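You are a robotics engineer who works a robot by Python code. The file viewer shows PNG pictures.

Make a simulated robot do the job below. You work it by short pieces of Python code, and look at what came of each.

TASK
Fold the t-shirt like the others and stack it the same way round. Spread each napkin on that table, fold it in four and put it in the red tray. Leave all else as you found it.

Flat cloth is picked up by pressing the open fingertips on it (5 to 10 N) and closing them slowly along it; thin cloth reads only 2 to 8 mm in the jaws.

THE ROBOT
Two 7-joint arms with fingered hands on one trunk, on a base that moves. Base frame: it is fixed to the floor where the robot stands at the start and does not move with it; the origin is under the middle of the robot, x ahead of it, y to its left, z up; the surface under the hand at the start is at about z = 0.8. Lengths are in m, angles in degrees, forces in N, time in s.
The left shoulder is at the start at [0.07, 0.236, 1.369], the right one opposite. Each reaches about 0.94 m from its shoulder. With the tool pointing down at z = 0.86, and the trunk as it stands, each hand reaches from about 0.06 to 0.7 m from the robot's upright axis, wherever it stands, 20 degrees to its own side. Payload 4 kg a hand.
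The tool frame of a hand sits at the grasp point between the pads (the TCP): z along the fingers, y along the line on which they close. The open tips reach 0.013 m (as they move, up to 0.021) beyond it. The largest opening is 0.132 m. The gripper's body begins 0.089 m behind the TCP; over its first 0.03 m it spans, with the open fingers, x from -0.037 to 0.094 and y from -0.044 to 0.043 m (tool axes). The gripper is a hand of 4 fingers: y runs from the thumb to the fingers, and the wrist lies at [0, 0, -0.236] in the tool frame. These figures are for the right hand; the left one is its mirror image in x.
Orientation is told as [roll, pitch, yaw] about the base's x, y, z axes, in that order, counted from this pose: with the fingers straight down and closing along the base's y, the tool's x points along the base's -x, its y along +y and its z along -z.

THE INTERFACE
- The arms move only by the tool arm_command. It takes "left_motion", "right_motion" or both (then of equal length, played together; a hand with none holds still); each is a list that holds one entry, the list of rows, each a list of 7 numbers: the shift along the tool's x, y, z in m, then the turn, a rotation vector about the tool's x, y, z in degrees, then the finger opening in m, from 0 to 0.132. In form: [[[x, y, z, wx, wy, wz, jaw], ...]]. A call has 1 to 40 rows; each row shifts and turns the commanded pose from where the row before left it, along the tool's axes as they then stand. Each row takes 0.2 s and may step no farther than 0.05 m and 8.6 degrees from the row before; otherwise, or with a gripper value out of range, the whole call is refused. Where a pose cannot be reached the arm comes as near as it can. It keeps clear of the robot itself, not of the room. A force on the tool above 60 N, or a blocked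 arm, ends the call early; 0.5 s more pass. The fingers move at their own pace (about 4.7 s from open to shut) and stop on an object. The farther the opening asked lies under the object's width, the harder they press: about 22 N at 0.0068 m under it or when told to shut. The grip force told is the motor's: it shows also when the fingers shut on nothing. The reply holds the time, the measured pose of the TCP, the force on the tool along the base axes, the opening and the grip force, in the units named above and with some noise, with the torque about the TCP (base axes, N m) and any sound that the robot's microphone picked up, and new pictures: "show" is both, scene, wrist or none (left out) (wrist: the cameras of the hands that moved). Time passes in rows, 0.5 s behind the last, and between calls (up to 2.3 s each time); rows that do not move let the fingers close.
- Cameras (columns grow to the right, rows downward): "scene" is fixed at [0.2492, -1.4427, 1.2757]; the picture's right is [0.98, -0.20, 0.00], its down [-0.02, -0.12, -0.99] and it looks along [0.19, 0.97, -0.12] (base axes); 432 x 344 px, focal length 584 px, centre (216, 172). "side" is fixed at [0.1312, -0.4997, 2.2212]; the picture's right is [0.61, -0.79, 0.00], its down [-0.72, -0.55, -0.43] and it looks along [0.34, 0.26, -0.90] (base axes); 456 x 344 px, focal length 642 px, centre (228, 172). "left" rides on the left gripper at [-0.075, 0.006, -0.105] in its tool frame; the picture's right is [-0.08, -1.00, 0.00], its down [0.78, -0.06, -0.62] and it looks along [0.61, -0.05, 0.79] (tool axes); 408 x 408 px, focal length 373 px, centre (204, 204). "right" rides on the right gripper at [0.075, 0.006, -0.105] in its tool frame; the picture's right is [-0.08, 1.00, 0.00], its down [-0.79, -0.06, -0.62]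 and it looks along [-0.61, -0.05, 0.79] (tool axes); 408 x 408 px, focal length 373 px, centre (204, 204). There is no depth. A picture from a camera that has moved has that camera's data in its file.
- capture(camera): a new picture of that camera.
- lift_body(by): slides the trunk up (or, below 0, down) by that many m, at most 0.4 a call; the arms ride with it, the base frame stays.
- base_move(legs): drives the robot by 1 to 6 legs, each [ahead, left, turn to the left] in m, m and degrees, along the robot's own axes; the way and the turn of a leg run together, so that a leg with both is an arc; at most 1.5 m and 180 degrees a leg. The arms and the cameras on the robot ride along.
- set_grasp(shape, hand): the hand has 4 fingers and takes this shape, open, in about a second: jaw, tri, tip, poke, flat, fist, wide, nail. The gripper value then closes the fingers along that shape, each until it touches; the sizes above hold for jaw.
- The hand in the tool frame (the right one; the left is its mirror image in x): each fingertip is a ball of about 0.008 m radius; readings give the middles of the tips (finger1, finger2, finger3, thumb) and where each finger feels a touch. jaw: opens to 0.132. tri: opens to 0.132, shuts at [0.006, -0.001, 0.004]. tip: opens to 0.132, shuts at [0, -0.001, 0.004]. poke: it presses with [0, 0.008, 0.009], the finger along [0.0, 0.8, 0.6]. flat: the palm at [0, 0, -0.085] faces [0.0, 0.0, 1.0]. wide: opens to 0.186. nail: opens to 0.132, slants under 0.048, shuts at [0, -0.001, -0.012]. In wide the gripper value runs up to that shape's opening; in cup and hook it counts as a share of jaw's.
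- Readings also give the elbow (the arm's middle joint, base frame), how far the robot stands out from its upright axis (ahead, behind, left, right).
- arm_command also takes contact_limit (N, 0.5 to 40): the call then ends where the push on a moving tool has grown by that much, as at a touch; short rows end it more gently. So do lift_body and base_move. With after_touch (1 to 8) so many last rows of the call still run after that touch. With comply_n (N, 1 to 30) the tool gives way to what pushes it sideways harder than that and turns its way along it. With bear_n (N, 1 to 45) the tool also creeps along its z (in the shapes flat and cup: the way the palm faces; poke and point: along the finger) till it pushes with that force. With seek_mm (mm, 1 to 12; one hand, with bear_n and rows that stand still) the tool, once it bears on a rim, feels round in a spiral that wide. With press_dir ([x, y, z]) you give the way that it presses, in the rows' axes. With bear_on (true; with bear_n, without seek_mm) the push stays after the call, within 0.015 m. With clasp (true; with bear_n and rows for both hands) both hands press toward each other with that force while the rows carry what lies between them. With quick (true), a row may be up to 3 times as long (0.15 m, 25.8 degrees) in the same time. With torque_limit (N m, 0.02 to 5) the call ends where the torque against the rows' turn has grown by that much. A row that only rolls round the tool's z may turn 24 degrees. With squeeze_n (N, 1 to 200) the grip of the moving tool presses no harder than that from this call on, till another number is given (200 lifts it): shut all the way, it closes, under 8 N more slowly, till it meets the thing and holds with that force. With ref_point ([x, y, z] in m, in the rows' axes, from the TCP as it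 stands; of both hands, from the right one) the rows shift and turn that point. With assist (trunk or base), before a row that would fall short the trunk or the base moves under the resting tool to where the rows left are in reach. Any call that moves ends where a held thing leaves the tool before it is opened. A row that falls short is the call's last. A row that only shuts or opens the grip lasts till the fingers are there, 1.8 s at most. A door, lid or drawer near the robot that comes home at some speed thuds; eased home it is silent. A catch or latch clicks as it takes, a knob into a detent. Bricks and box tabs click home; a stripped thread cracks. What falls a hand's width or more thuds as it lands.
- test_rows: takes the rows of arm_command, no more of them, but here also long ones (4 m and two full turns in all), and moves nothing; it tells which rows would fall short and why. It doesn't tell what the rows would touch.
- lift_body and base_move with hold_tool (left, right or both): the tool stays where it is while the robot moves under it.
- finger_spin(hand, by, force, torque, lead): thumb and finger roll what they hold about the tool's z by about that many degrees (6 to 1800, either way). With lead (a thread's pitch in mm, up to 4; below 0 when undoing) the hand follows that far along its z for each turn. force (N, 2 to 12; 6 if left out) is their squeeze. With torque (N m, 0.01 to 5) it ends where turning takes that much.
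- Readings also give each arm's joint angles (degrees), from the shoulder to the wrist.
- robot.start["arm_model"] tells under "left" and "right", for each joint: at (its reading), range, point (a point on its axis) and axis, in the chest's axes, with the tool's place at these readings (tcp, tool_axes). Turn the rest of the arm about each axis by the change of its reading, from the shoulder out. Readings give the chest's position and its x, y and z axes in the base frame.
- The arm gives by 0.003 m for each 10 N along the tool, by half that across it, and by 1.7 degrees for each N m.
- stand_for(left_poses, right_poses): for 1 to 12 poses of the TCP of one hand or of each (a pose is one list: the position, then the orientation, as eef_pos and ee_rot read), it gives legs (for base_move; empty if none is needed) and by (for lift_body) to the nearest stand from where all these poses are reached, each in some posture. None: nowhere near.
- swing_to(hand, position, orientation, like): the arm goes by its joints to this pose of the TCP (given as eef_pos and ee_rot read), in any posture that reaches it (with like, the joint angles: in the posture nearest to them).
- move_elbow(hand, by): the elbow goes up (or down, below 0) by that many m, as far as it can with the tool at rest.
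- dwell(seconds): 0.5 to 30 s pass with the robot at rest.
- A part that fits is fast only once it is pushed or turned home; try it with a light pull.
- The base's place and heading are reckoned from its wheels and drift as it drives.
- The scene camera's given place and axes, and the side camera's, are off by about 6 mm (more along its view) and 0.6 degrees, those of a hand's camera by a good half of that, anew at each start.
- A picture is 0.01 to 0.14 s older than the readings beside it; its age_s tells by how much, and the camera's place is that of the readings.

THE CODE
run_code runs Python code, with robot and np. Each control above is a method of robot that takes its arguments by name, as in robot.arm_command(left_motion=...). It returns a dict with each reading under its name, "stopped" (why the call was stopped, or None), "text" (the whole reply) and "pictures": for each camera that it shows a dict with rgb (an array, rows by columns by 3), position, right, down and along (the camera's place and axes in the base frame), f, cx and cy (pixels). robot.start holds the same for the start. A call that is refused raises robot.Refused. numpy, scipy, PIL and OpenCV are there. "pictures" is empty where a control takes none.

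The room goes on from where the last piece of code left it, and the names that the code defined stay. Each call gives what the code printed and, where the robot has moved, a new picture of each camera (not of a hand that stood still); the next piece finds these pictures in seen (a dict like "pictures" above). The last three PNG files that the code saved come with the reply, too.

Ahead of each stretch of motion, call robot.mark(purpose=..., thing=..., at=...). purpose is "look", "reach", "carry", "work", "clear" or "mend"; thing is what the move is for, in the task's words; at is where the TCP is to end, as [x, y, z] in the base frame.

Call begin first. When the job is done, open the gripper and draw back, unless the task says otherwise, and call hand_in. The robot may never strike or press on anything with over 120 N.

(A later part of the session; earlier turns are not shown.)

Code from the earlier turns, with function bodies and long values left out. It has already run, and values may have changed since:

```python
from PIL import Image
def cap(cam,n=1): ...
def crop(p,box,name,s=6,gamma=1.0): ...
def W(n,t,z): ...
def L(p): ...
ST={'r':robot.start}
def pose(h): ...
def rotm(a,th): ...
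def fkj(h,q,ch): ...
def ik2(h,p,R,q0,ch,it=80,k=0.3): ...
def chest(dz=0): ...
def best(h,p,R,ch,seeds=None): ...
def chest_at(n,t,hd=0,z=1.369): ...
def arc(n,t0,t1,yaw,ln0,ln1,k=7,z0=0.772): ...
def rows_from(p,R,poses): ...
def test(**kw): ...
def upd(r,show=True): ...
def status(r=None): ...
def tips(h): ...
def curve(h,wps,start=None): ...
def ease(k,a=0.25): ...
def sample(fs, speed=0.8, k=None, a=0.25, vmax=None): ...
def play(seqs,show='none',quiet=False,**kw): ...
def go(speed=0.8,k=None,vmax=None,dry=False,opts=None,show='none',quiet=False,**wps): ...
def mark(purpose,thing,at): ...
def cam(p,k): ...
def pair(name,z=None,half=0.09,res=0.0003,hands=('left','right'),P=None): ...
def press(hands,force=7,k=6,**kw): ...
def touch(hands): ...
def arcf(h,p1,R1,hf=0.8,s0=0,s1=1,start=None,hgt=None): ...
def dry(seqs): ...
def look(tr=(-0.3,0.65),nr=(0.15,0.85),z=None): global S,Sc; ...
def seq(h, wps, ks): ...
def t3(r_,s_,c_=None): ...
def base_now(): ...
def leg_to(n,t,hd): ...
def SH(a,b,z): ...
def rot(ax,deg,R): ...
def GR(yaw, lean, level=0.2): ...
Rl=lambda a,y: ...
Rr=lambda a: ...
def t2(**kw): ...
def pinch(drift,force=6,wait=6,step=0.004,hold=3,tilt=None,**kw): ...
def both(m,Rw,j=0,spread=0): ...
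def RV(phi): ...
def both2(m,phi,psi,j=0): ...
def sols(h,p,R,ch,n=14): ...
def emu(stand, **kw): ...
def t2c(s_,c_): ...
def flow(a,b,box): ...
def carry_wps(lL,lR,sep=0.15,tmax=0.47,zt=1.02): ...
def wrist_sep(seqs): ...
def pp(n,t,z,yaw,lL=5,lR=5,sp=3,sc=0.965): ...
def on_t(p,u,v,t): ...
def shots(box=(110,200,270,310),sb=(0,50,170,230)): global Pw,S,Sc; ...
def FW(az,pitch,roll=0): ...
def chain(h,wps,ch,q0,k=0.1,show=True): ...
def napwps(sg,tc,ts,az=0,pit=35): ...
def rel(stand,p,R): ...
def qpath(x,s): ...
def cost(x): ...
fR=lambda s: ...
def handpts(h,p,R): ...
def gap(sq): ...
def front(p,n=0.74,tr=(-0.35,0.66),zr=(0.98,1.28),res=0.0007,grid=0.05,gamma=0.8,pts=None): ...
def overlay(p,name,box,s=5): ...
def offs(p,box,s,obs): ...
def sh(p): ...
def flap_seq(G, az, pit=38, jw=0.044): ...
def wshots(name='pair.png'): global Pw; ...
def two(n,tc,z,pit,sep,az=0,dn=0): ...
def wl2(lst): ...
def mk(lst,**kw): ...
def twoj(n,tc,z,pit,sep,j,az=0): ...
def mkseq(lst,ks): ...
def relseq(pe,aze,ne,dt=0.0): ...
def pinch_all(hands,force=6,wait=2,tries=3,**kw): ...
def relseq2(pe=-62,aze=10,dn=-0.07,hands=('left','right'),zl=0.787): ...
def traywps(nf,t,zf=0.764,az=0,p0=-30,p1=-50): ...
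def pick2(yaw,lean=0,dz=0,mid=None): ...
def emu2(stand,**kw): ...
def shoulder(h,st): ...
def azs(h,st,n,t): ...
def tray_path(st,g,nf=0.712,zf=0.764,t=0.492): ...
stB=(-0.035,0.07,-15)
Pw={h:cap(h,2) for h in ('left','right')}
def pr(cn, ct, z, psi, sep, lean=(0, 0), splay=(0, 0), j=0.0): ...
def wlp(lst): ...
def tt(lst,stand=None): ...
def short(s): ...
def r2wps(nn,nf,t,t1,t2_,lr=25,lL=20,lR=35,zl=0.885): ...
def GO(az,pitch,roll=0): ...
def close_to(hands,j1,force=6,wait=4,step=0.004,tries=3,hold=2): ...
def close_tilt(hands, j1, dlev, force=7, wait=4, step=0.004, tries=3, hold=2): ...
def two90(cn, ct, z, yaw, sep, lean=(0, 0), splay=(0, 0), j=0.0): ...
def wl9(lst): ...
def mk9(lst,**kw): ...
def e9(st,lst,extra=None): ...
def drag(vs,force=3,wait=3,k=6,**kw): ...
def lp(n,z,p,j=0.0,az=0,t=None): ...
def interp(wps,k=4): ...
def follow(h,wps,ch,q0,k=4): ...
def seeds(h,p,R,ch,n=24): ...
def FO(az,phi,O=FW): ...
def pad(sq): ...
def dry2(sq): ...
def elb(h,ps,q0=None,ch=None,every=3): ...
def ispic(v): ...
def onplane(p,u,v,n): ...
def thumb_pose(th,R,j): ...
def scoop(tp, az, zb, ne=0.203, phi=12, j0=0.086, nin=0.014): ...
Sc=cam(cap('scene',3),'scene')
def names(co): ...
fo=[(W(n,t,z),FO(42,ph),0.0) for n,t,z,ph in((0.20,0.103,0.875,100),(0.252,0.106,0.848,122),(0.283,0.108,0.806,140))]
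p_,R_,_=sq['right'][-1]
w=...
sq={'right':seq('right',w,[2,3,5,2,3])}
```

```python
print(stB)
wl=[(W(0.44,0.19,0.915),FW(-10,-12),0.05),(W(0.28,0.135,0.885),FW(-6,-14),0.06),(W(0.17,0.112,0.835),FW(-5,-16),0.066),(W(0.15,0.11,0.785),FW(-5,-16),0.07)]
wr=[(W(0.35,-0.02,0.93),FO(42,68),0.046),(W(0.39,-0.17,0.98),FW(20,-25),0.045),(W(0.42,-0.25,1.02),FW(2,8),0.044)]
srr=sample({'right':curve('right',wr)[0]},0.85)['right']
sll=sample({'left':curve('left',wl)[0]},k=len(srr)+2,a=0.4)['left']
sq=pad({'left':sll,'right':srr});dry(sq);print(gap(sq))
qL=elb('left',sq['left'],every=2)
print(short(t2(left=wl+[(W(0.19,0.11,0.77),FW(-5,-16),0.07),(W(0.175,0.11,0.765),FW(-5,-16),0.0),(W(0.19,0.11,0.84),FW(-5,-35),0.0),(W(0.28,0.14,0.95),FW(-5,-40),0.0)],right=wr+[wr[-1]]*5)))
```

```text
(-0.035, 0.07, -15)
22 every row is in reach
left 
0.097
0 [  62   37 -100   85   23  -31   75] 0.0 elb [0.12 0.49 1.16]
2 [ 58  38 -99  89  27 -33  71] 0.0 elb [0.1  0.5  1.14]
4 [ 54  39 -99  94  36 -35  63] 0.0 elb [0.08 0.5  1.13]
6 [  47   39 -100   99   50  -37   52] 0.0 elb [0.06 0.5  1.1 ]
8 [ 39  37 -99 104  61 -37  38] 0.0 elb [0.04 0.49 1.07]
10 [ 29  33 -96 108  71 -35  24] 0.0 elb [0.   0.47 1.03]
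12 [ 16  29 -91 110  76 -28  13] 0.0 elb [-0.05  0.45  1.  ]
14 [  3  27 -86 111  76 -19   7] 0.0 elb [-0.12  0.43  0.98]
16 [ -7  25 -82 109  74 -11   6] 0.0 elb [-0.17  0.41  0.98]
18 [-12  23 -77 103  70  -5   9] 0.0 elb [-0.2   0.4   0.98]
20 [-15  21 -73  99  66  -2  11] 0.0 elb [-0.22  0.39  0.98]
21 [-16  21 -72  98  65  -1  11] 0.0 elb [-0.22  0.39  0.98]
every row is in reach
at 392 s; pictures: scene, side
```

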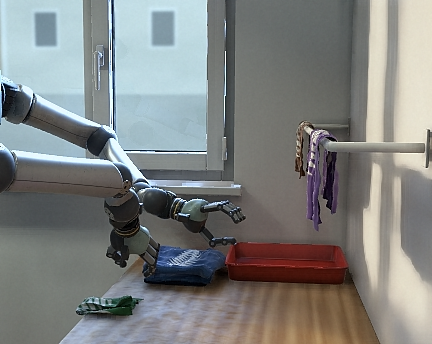

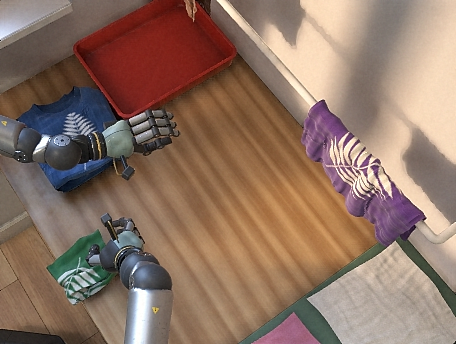

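```python
wl=[(W(0.44,0.19,0.92),FW(-10,-12),0.05),(W(0.28,0.135,0.895),FW(-6,-14),0.06),(W(0.165,0.112,0.845),FW(-5,-16),0.066),(W(0.148,0.11,0.778),FW(-4,-16),0.07)]
sll=sample({'left':curve('left',wl)[0]},k=len(srr)+1,a=0.35)['left']
sq=pad({'left':sll,'right':srr});print(gap(sq))
if dry(sq):
    mark('reach','green napkin',W(0.19,0.11,0.768))
    r=play(sq);print(L(np.array(r['left_elbow'])))
    look(tr=(-0.1,0.3),nr=(0.1,0.5));crop(Sc,(20,230,200,344),'scene_c.png',8,0.7);wshots()
    Image.fromarray(front(Pw['left'],n=0.185,tr=(0.0,0.22),zr=(0.70,0.83),res=0.00025,grid=0.01,gamma=0.7)).save('fr.png')
```

```text
0.096
21 every row is in reach
left 
left ntz [0.148  0.1079 0.7774] rpy [74.3, -0.2, -110.8] F [0.8, -0.9, -1.6] w 0.069 gf 0.2 q [-14, 20, -75, 95, 69, -1, 13]
right ntz [ 0.4213 -0.2501  1.0184] rpy [98.2, 0.0, -104.9] F [-0.8, -3.9, -1.7] w 0.0442 gf 0.1 q [28, 62, -83, 108, 70, -16, 46]
clock 397.1 base [-0.1684, 0.1139, -14.2] chest z 1.302
[-0.2142  0.3807  0.973 ]
at 397 s; pictures: scene, right, left, side, scene_c.png, pair.png, fr.png
```

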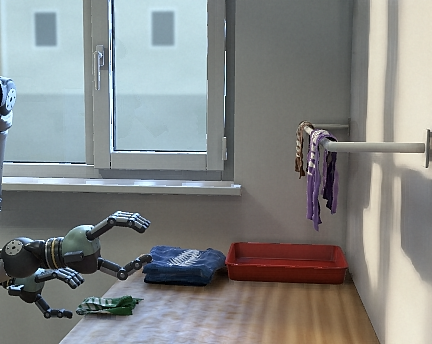

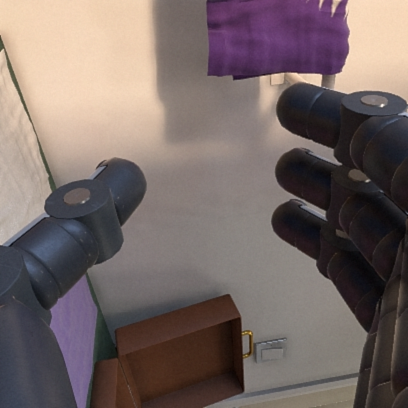

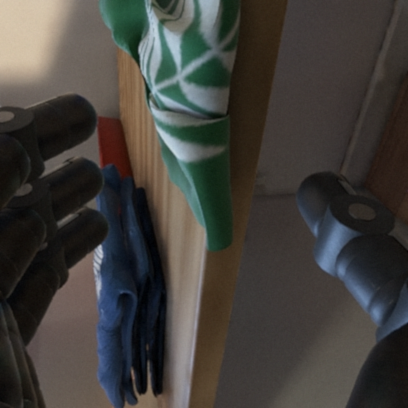

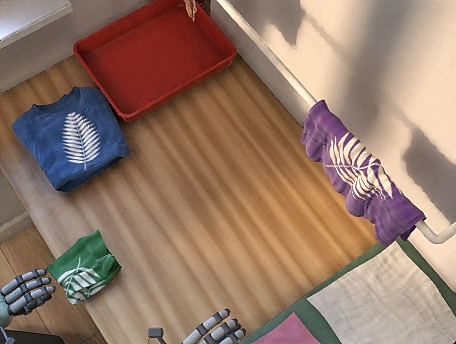

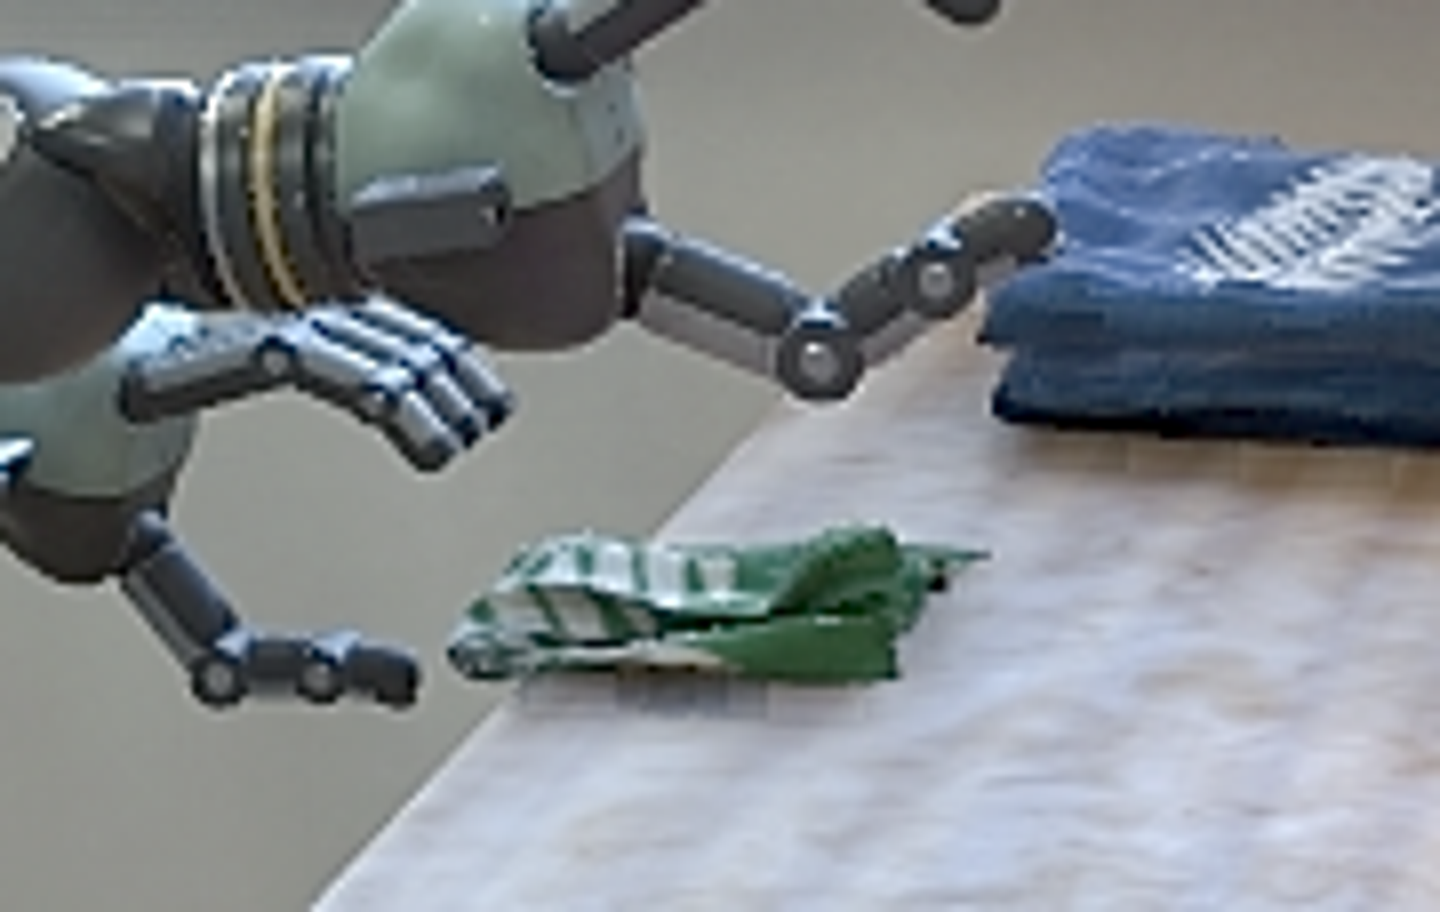

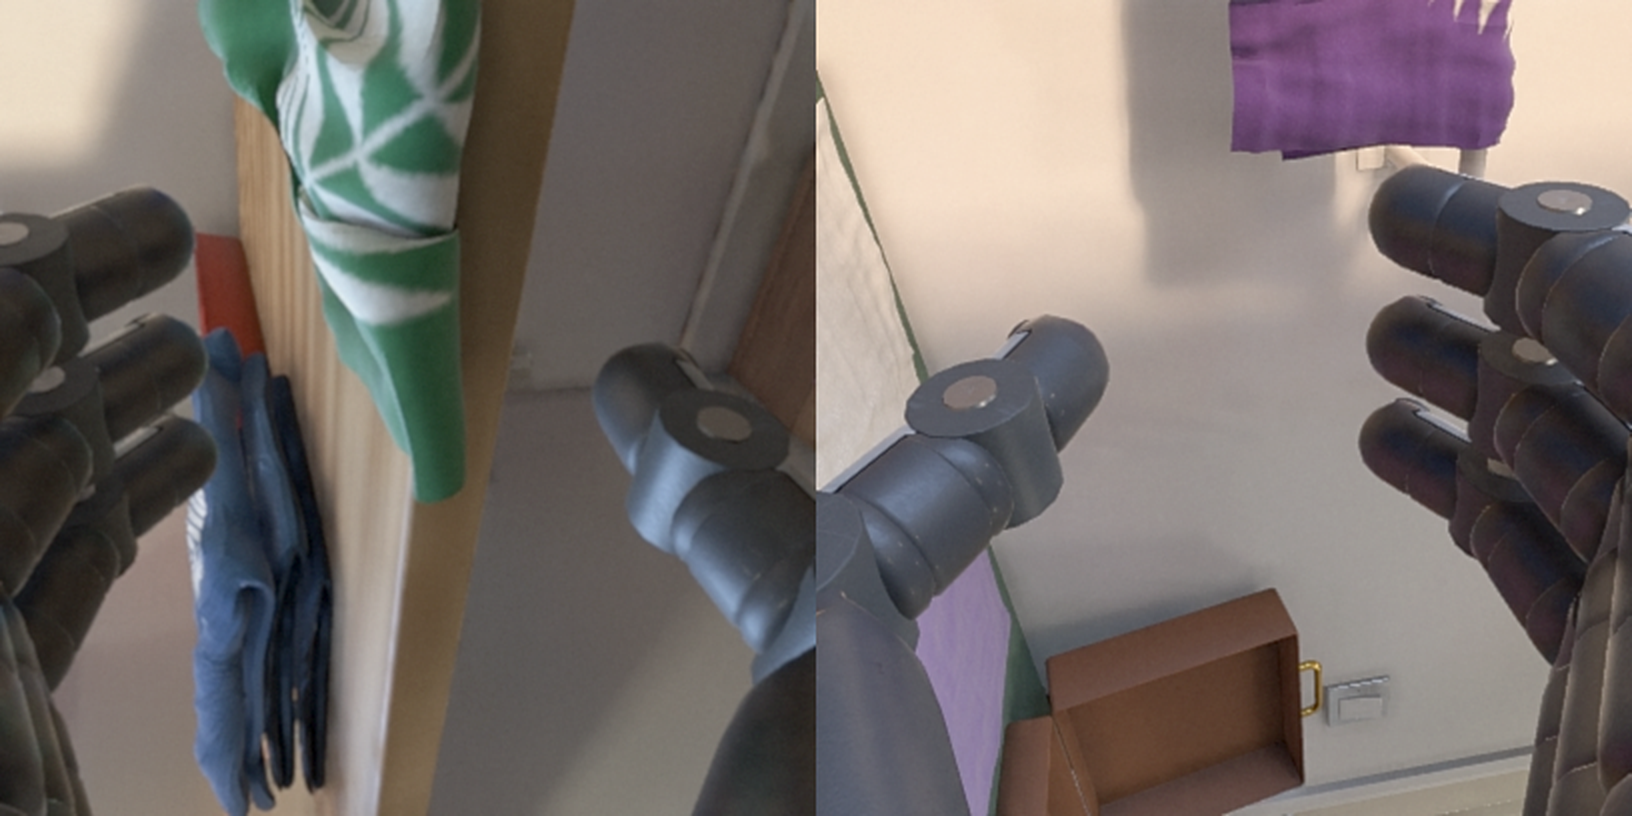

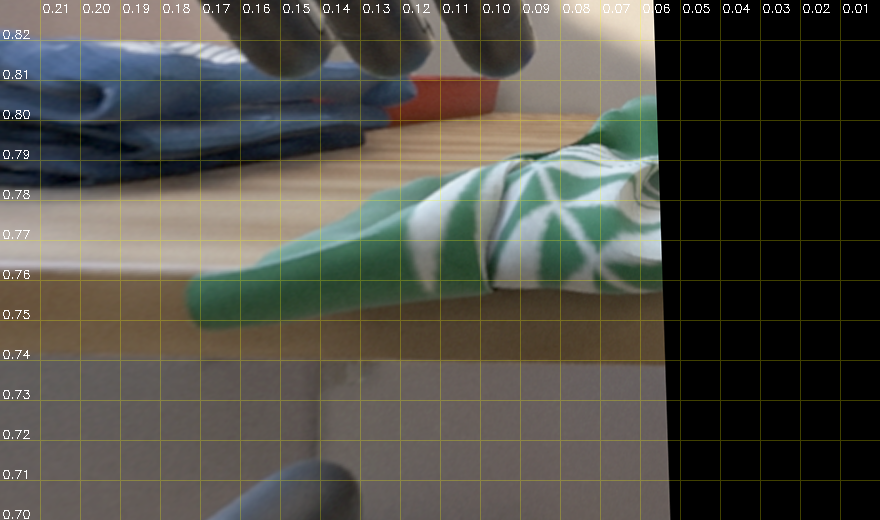

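```python
def fing_pose(f,R,j): return (f-R@np.array([0,j/2+0.008,0.005]),R,j)
R=FW(-3,-16)
w=[fing_pose(W(n,0.108,z),R,j) for n,z,j in((0.216,0.806,0.07),(0.218,0.776,0.052),(0.208,0.774,0.04),(0.198,0.774,0.028),(0.194,0.777,0.012),(0.193,0.779,0.0),(0.193,0.779,0.0))]
for p_,R_,j in w:print(L(p_).round(3),'thumb',L(p_+R_@np.array([0,-(j/2+0.01),0.004])).round(3))
sq={'left':seq('left',w,[3,4,2,2,3,3,2])}
if dry(sq):
    r=play(sq,squeeze_n=10);touch(['left'])
    look(tr=(-0.1,0.3),nr=(0.1,0.5));crop(Sc,(20,230,200,344),'scene_c.png',8,0.7);wshots()
```

```text
[0.199 0.109 0.766] thumb [0.191 0.109 0.722]
[0.204 0.109 0.745] thumb [0.198 0.109 0.709]
[0.195 0.109 0.748] thumb [0.191 0.109 0.719]
[0.187 0.109 0.754] thumb [0.184 0.109 0.73 ]
[0.185 0.108 0.765] thumb [0.185 0.108 0.748]
[0.186 0.108 0.773] thumb [0.187 0.108 0.762]
[0.186 0.108 0.773] thumb [0.187 0.108 0.762]
19 every row is in reach
left 
left ntz [0.186  0.1083 0.773 ] rpy [73.7, 0.4, -110.7] F [0.9, -1.2, -1.8] w 0.004 gf 9.9 q [-11, 19, -73, 94, 66, -5, 14]
right ntz [ 0.4208 -0.2505  1.0189] rpy [98.2, 0.0, -104.9] F [-0.7, -4.0, -1.5] w 0.0442 gf 0.1 q [28, 62, -83, 108, 70, -16, 46]
clock 401.0 base [-0.1684, 0.1139, -14.2] chest z 1.3021
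left [] M tool [-0.244  0.124  0.027] F tool [-0.8 -1.4  1.7]
[[0.1944 0.1072 0.7829]
 [0.1856 0.108  0.7649]] [[-0.0006, 0.0119, 0.0053], [-0.0004, -0.0079, 0.0019]]
at 401 s; pictures: scene, left, side, o_side.png, scene_c.png, pair.png
```

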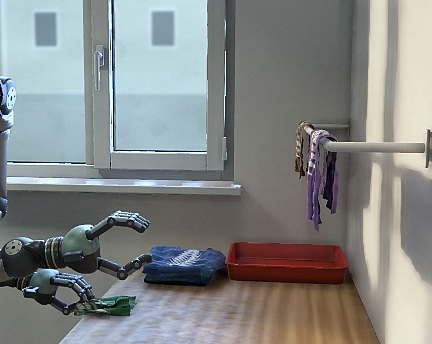

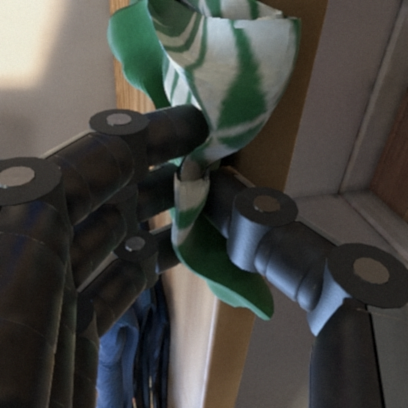

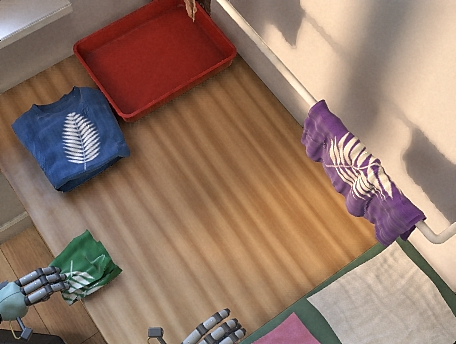

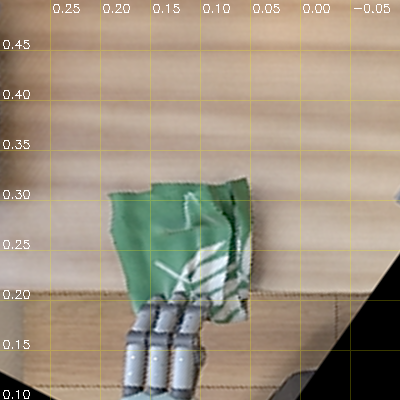

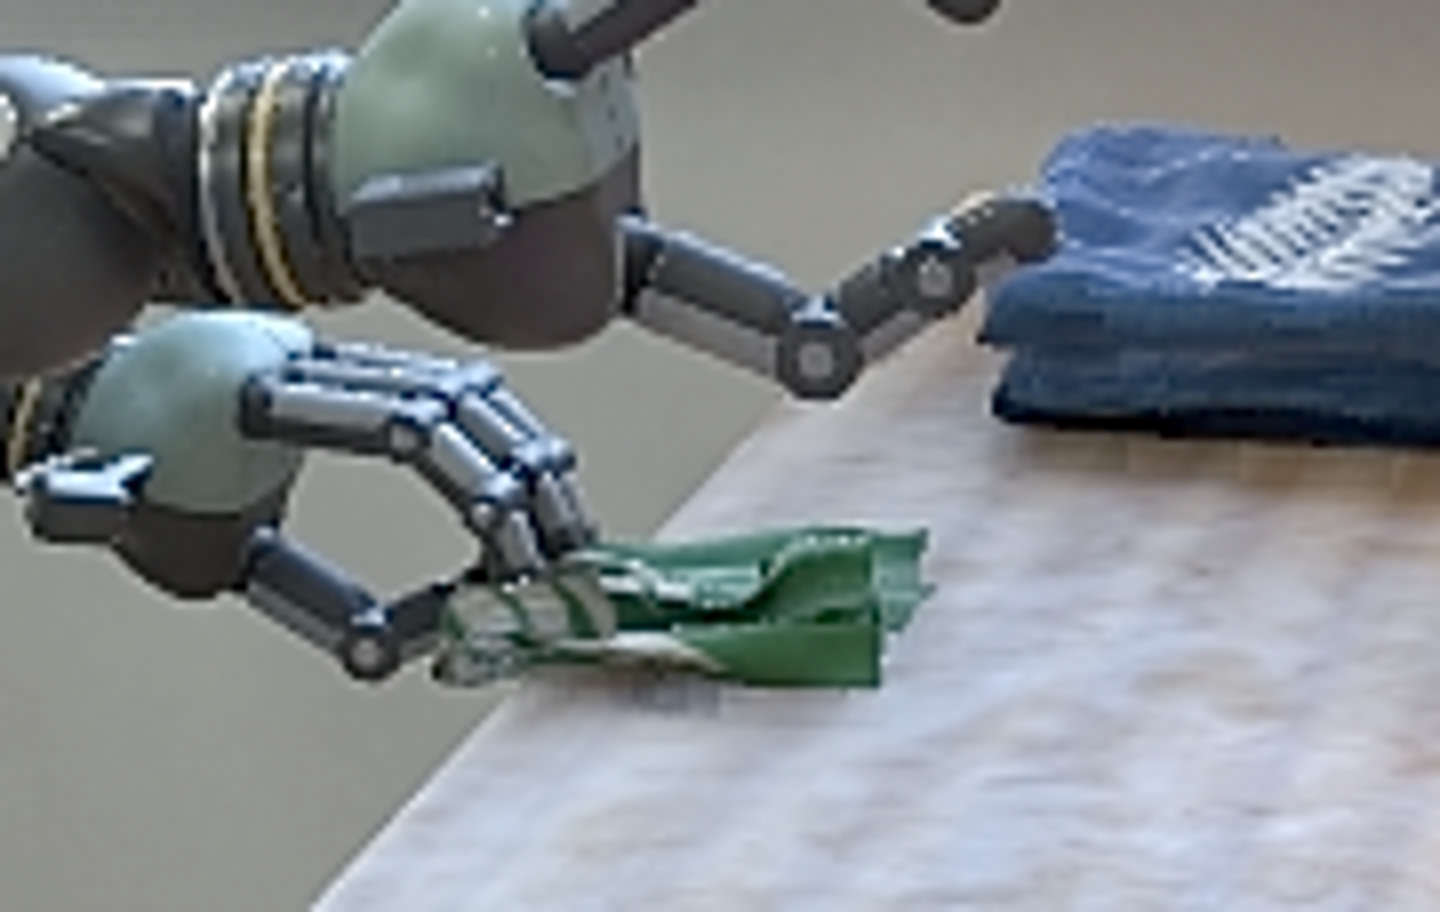

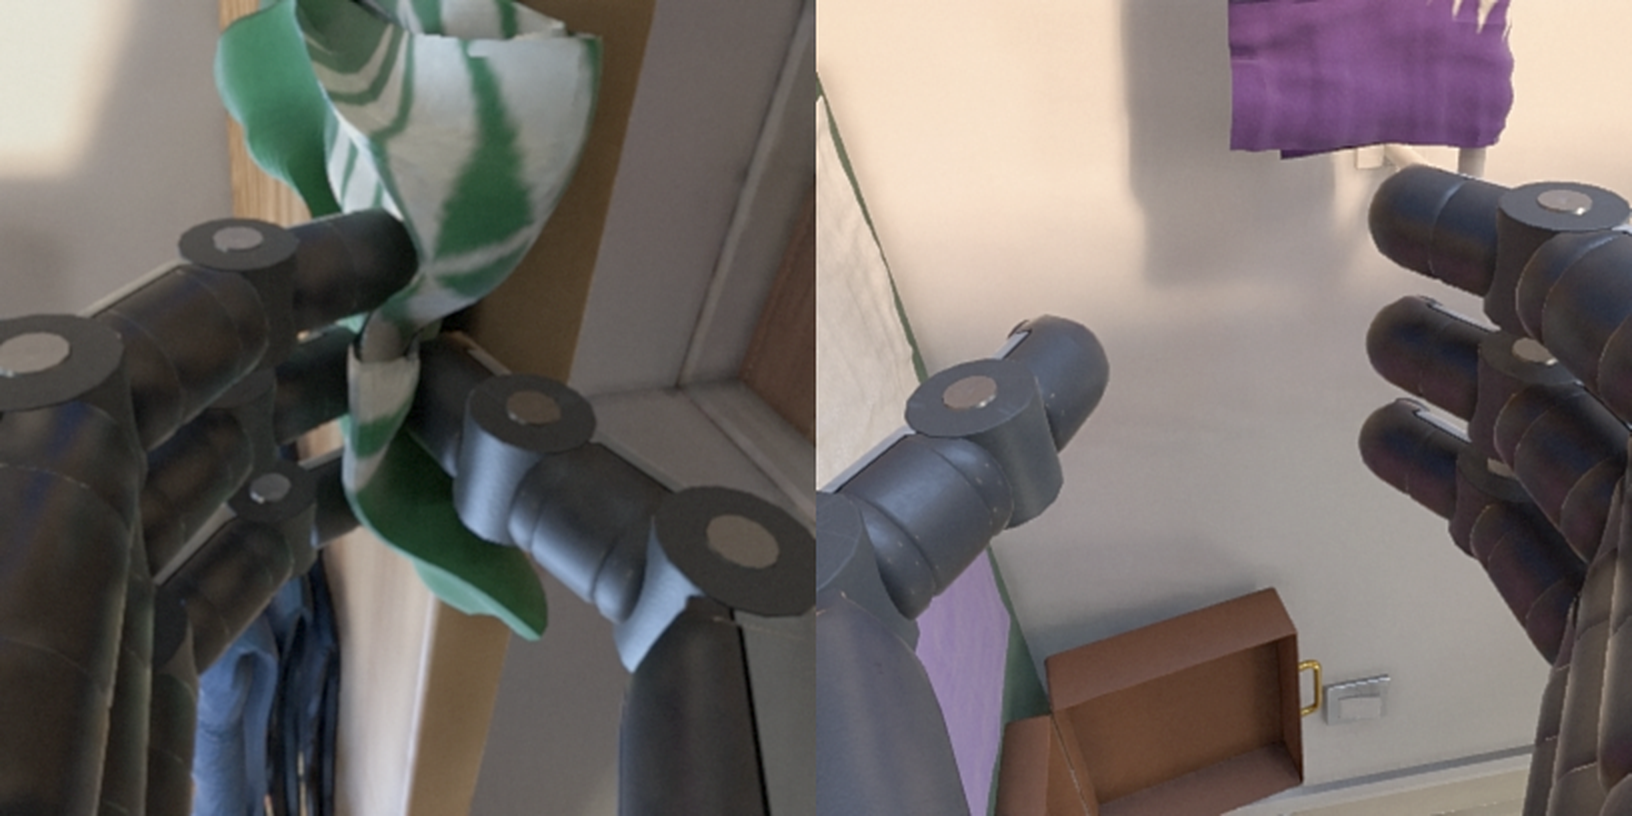

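```python
print(ST['r']['stands out'],ST['r']['trunk travel left (down, up)'])
stB2=(-0.01,0.07,-15)
wl=[(W(0.192,0.11,0.82),FW(-3,-28),0.0),(W(0.235,0.15,0.92),FW(0,-42),0.0),(W(0.31,0.31,0.985),FW(14,-42),0.0)]
wr=[(W(0.415,-0.13,1.03),FW(6,15),0.044)]
sq=sample({'left':curve('left',wl)[0],'right':curve('right',wr)[0]},0.8,vmax=0.025);dry(sq);print(gap(sq))
elb('left',sq['left'],every=4)
tr_l=[(W(0.72,0.38,0.96),FW(5,-35),0),(W(0.81,0.49,0.90),FW(0,-35),0),(W(0.725,0.49,0.795),FW(0,-48),0),(W(0.66,0.49,0.80),FW(0,-55),0.03),(W(0.62,0.3,0.95),FW(-5,-10),0.04),(W(0.69,-0.06,1.05),FW(-20,38),0.044),(W(0.735,-0.075,1.085),FW(-20,38),0.044)]
tr_r=[(W(0.69,-0.283,1.05),FW(-12,38),0.044),(W(0.735,-0.293,1.085),FW(-12,38),0.044)]
print(short(emu2(stB2,left=tr_l)));print(short(emu2(stB2,right=tr_r)))
print(leg_to(*stB2))
```

```text
[0.62, 0.29, 0.39, 0.6] [-0.782, 0.158]
21 left hand would fall short: row 13, 14, 15, 16, 17, 18 (row 13: the arm would meet the robot's body; short by 0.004 m and 0.0 degrees; another posture of the arm reaches the last pose; with assist the robot looks for a place from which the rows are in reach)
left 
0.196
0 [-11  18 -71  95  64  -5  13] 0.0 elb [-0.2   0.37  0.97]
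4 [-15  19 -65 112  62 -22  -2] 0.0 elb [-0.22  0.38  0.97]
8 [-16   7 -54 129  70 -43 -33] 0.0 elb [-0.22  0.31  0.96]
12 [-15 -13 -38 134  78 -49 -63] 0.0 elb [-0.19  0.2   0.97]
16 [ -5 -23 -21 136  84 -54 -82] 0.0 elb [-0.13  0.15  0.99]
20 [  2 -23 -10 134  84 -58 -87] 0.008 elb [-0.09  0.16  0.99]
every row is in reach
every row is in reach
[0.1831423774830187, 0.03034619031502063, -18.0]
at 401 s; pictures: scene, side
```

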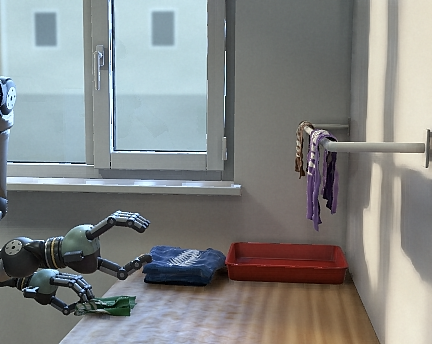

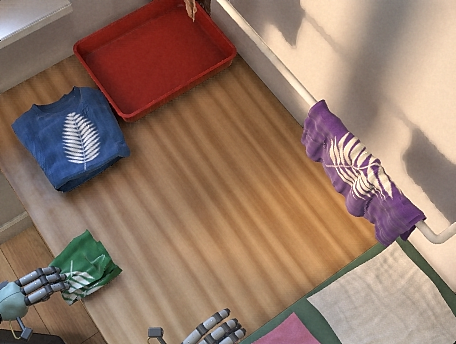

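```python
wl=[(W(0.196,0.11,0.82),FW(-3,-24),0.0),(W(0.27,0.14,0.91),FW(-3,-30),0.0),(W(0.38,0.28,0.975),FW(4,-28),0.0)]
sq=sample({'left':curve('left',wl)[0],'right':curve('right',wr)[0]},0.8,vmax=0.024)
elb('left',sq['left'],every=4)
if dry(sq):
    mark('carry','green napkin',W(0.725,0.49,0.795))
    r=play(sq);print(L(np.array(r['left_elbow'])))
    shots(box=(60,170,260,310),sb=(0,50,200,260))
```

```text
0 [-11  18 -71  95  64  -6  12] 0.0 elb [-0.2   0.37  0.97]
4 [-14  19 -65 114  62 -21  -3] 0.0 elb [-0.21  0.38  0.97]
8 [-10  16 -55 124  60 -39 -15] 0.0 elb [-0.18  0.36  0.96]
12 [ -5  15 -46 126  57 -48 -17] 0.0 elb [-0.15  0.36  0.96]
16 [ -1  21 -35 126  42 -56  -2] 0.0 elb [-0.12  0.41  0.97]
19 [ -1  24 -30 125  32 -57   7] 0.0 elb [-0.12  0.42  0.98]
20 every row is in reach
left 
left ntz [0.3781 0.2814 0.9742] rpy [62.0, -0.3, -102.9] F [0.4, -0.9, -1.3] w 0.004 gf 9.9 q [5, 35, -40, 126, 38, -59, 17]
right ntz [ 0.4154 -0.1288  1.0305] rpy [105.1, 0.3, -101.4] F [-0.9, -4.1, -1.9] w 0.0442 gf 0.1 q [23, 45, -77, 106, 71, -9, 31]
clock 406.3 base [-0.1684, 0.1139, -14.2] chest z 1.3027
[-0.095   0.4794  1.0099]
at 407 s; pictures: scene, right, left, side, scene_c.png, side.png, pair.png
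```

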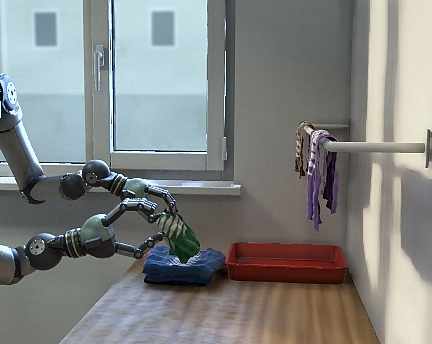

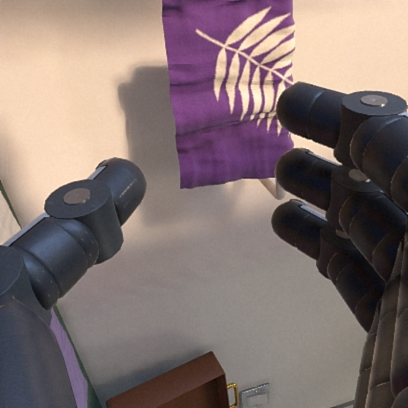

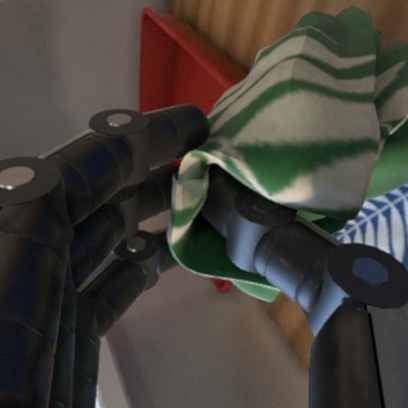

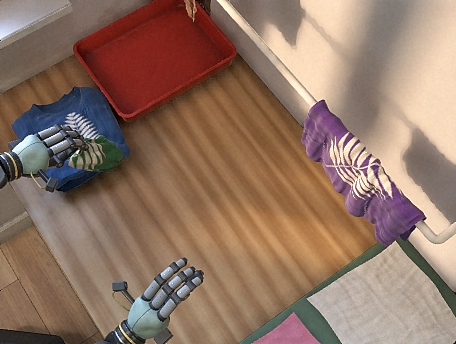

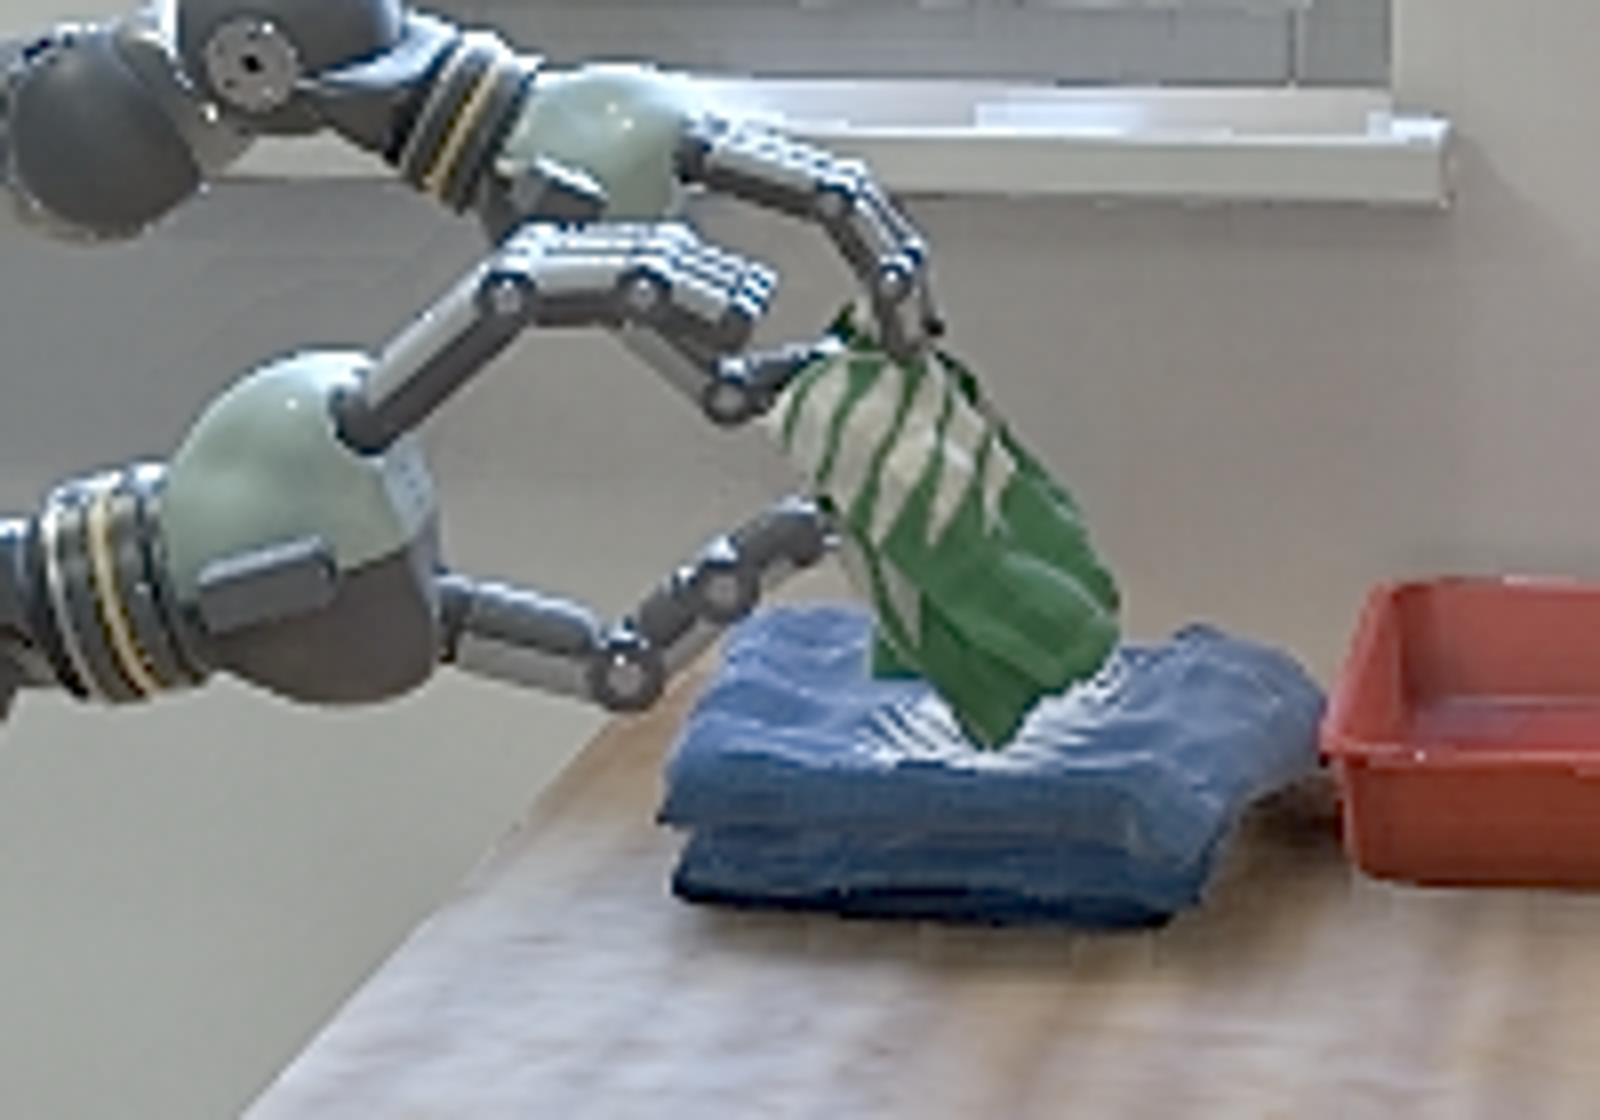

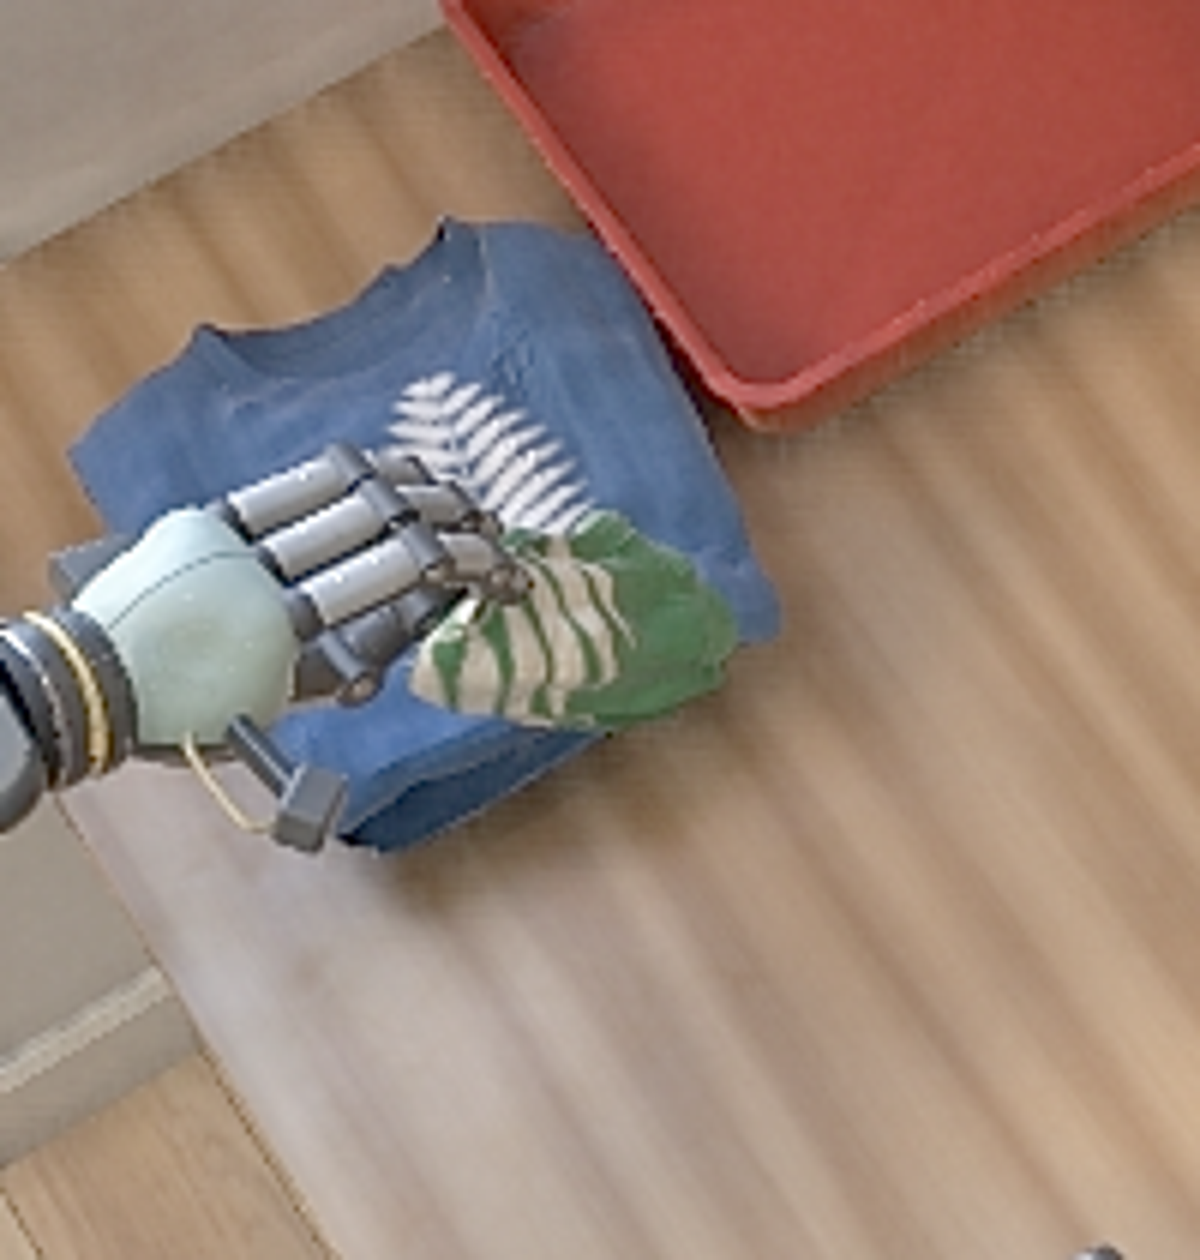

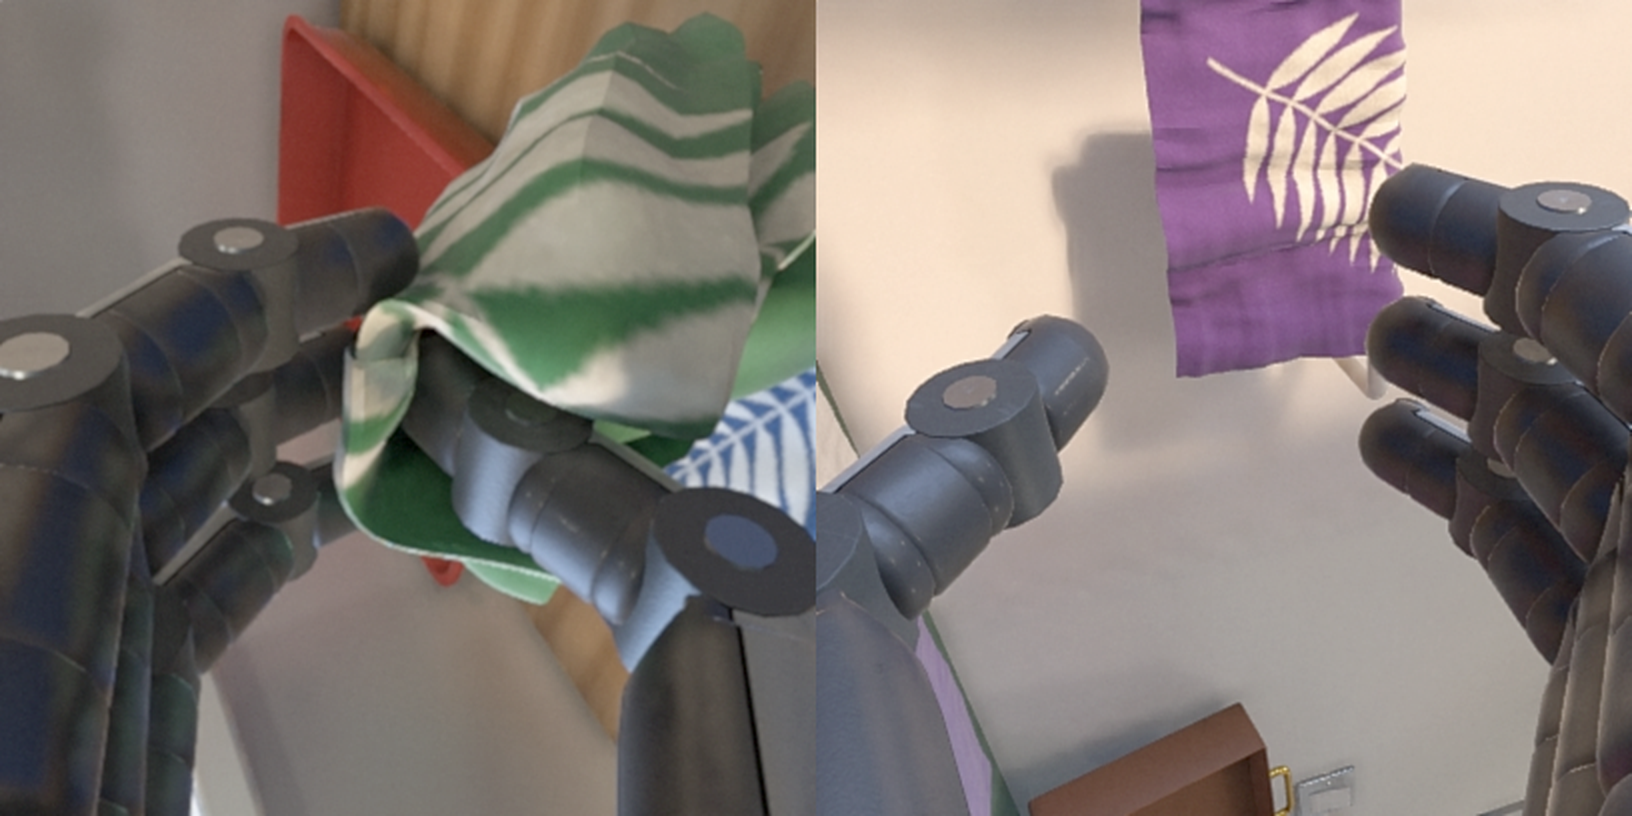

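```python
print(ST['r']['left_fingertips'])
r=robot.base_move(legs=[leg_to(*stB2)]);upd(r);print(base_now(),L(np.array(r['left_elbow'])))
print(r['left_fingertips'])
S=cam(cap('side',3),'side');overlay(S,'ov.png',(120,100,330,344),5);wshots()
```

```text
[[-0.0233, 0.0068, 0.003], [-0.0006, 0.0119, 0.0053], [0.0233, 0.0028, 0.0021], [0.0002, -0.0072, 0.002]]
left ntz [0.6042 0.1006 0.9747] rpy [62.0, -0.3, -121.2] F [0.2, -1.2, -1.3] w 0.004 gf 9.7 q [5, 35, -40, 126, 38, -59, 17]
right ntz [ 0.5103 -0.3009  1.0305] rpy [105.1, 0.4, -119.8] F [-2.1, -3.7, -1.8] w 0.0442 gf 0.0 q [23, 46, -77, 106, 71, -9, 31]
clock 409.1 base [0.0097, 0.065, -33.2] chest z 1.3026
(np.float64(-0.009954823140276299), np.float64(0.0649614616233796), np.float64(-16.000000000000004)) [0.2172 0.438  1.01  ]
[[-0.0233, 0.0068, 0.003], [-0.0006, 0.0119, 0.0053], [0.0233, 0.0028, 0.0021], [0.0002, -0.0072, 0.002]]
at 410 s; pictures: scene, right, left, side, ov.png, pair.png
```

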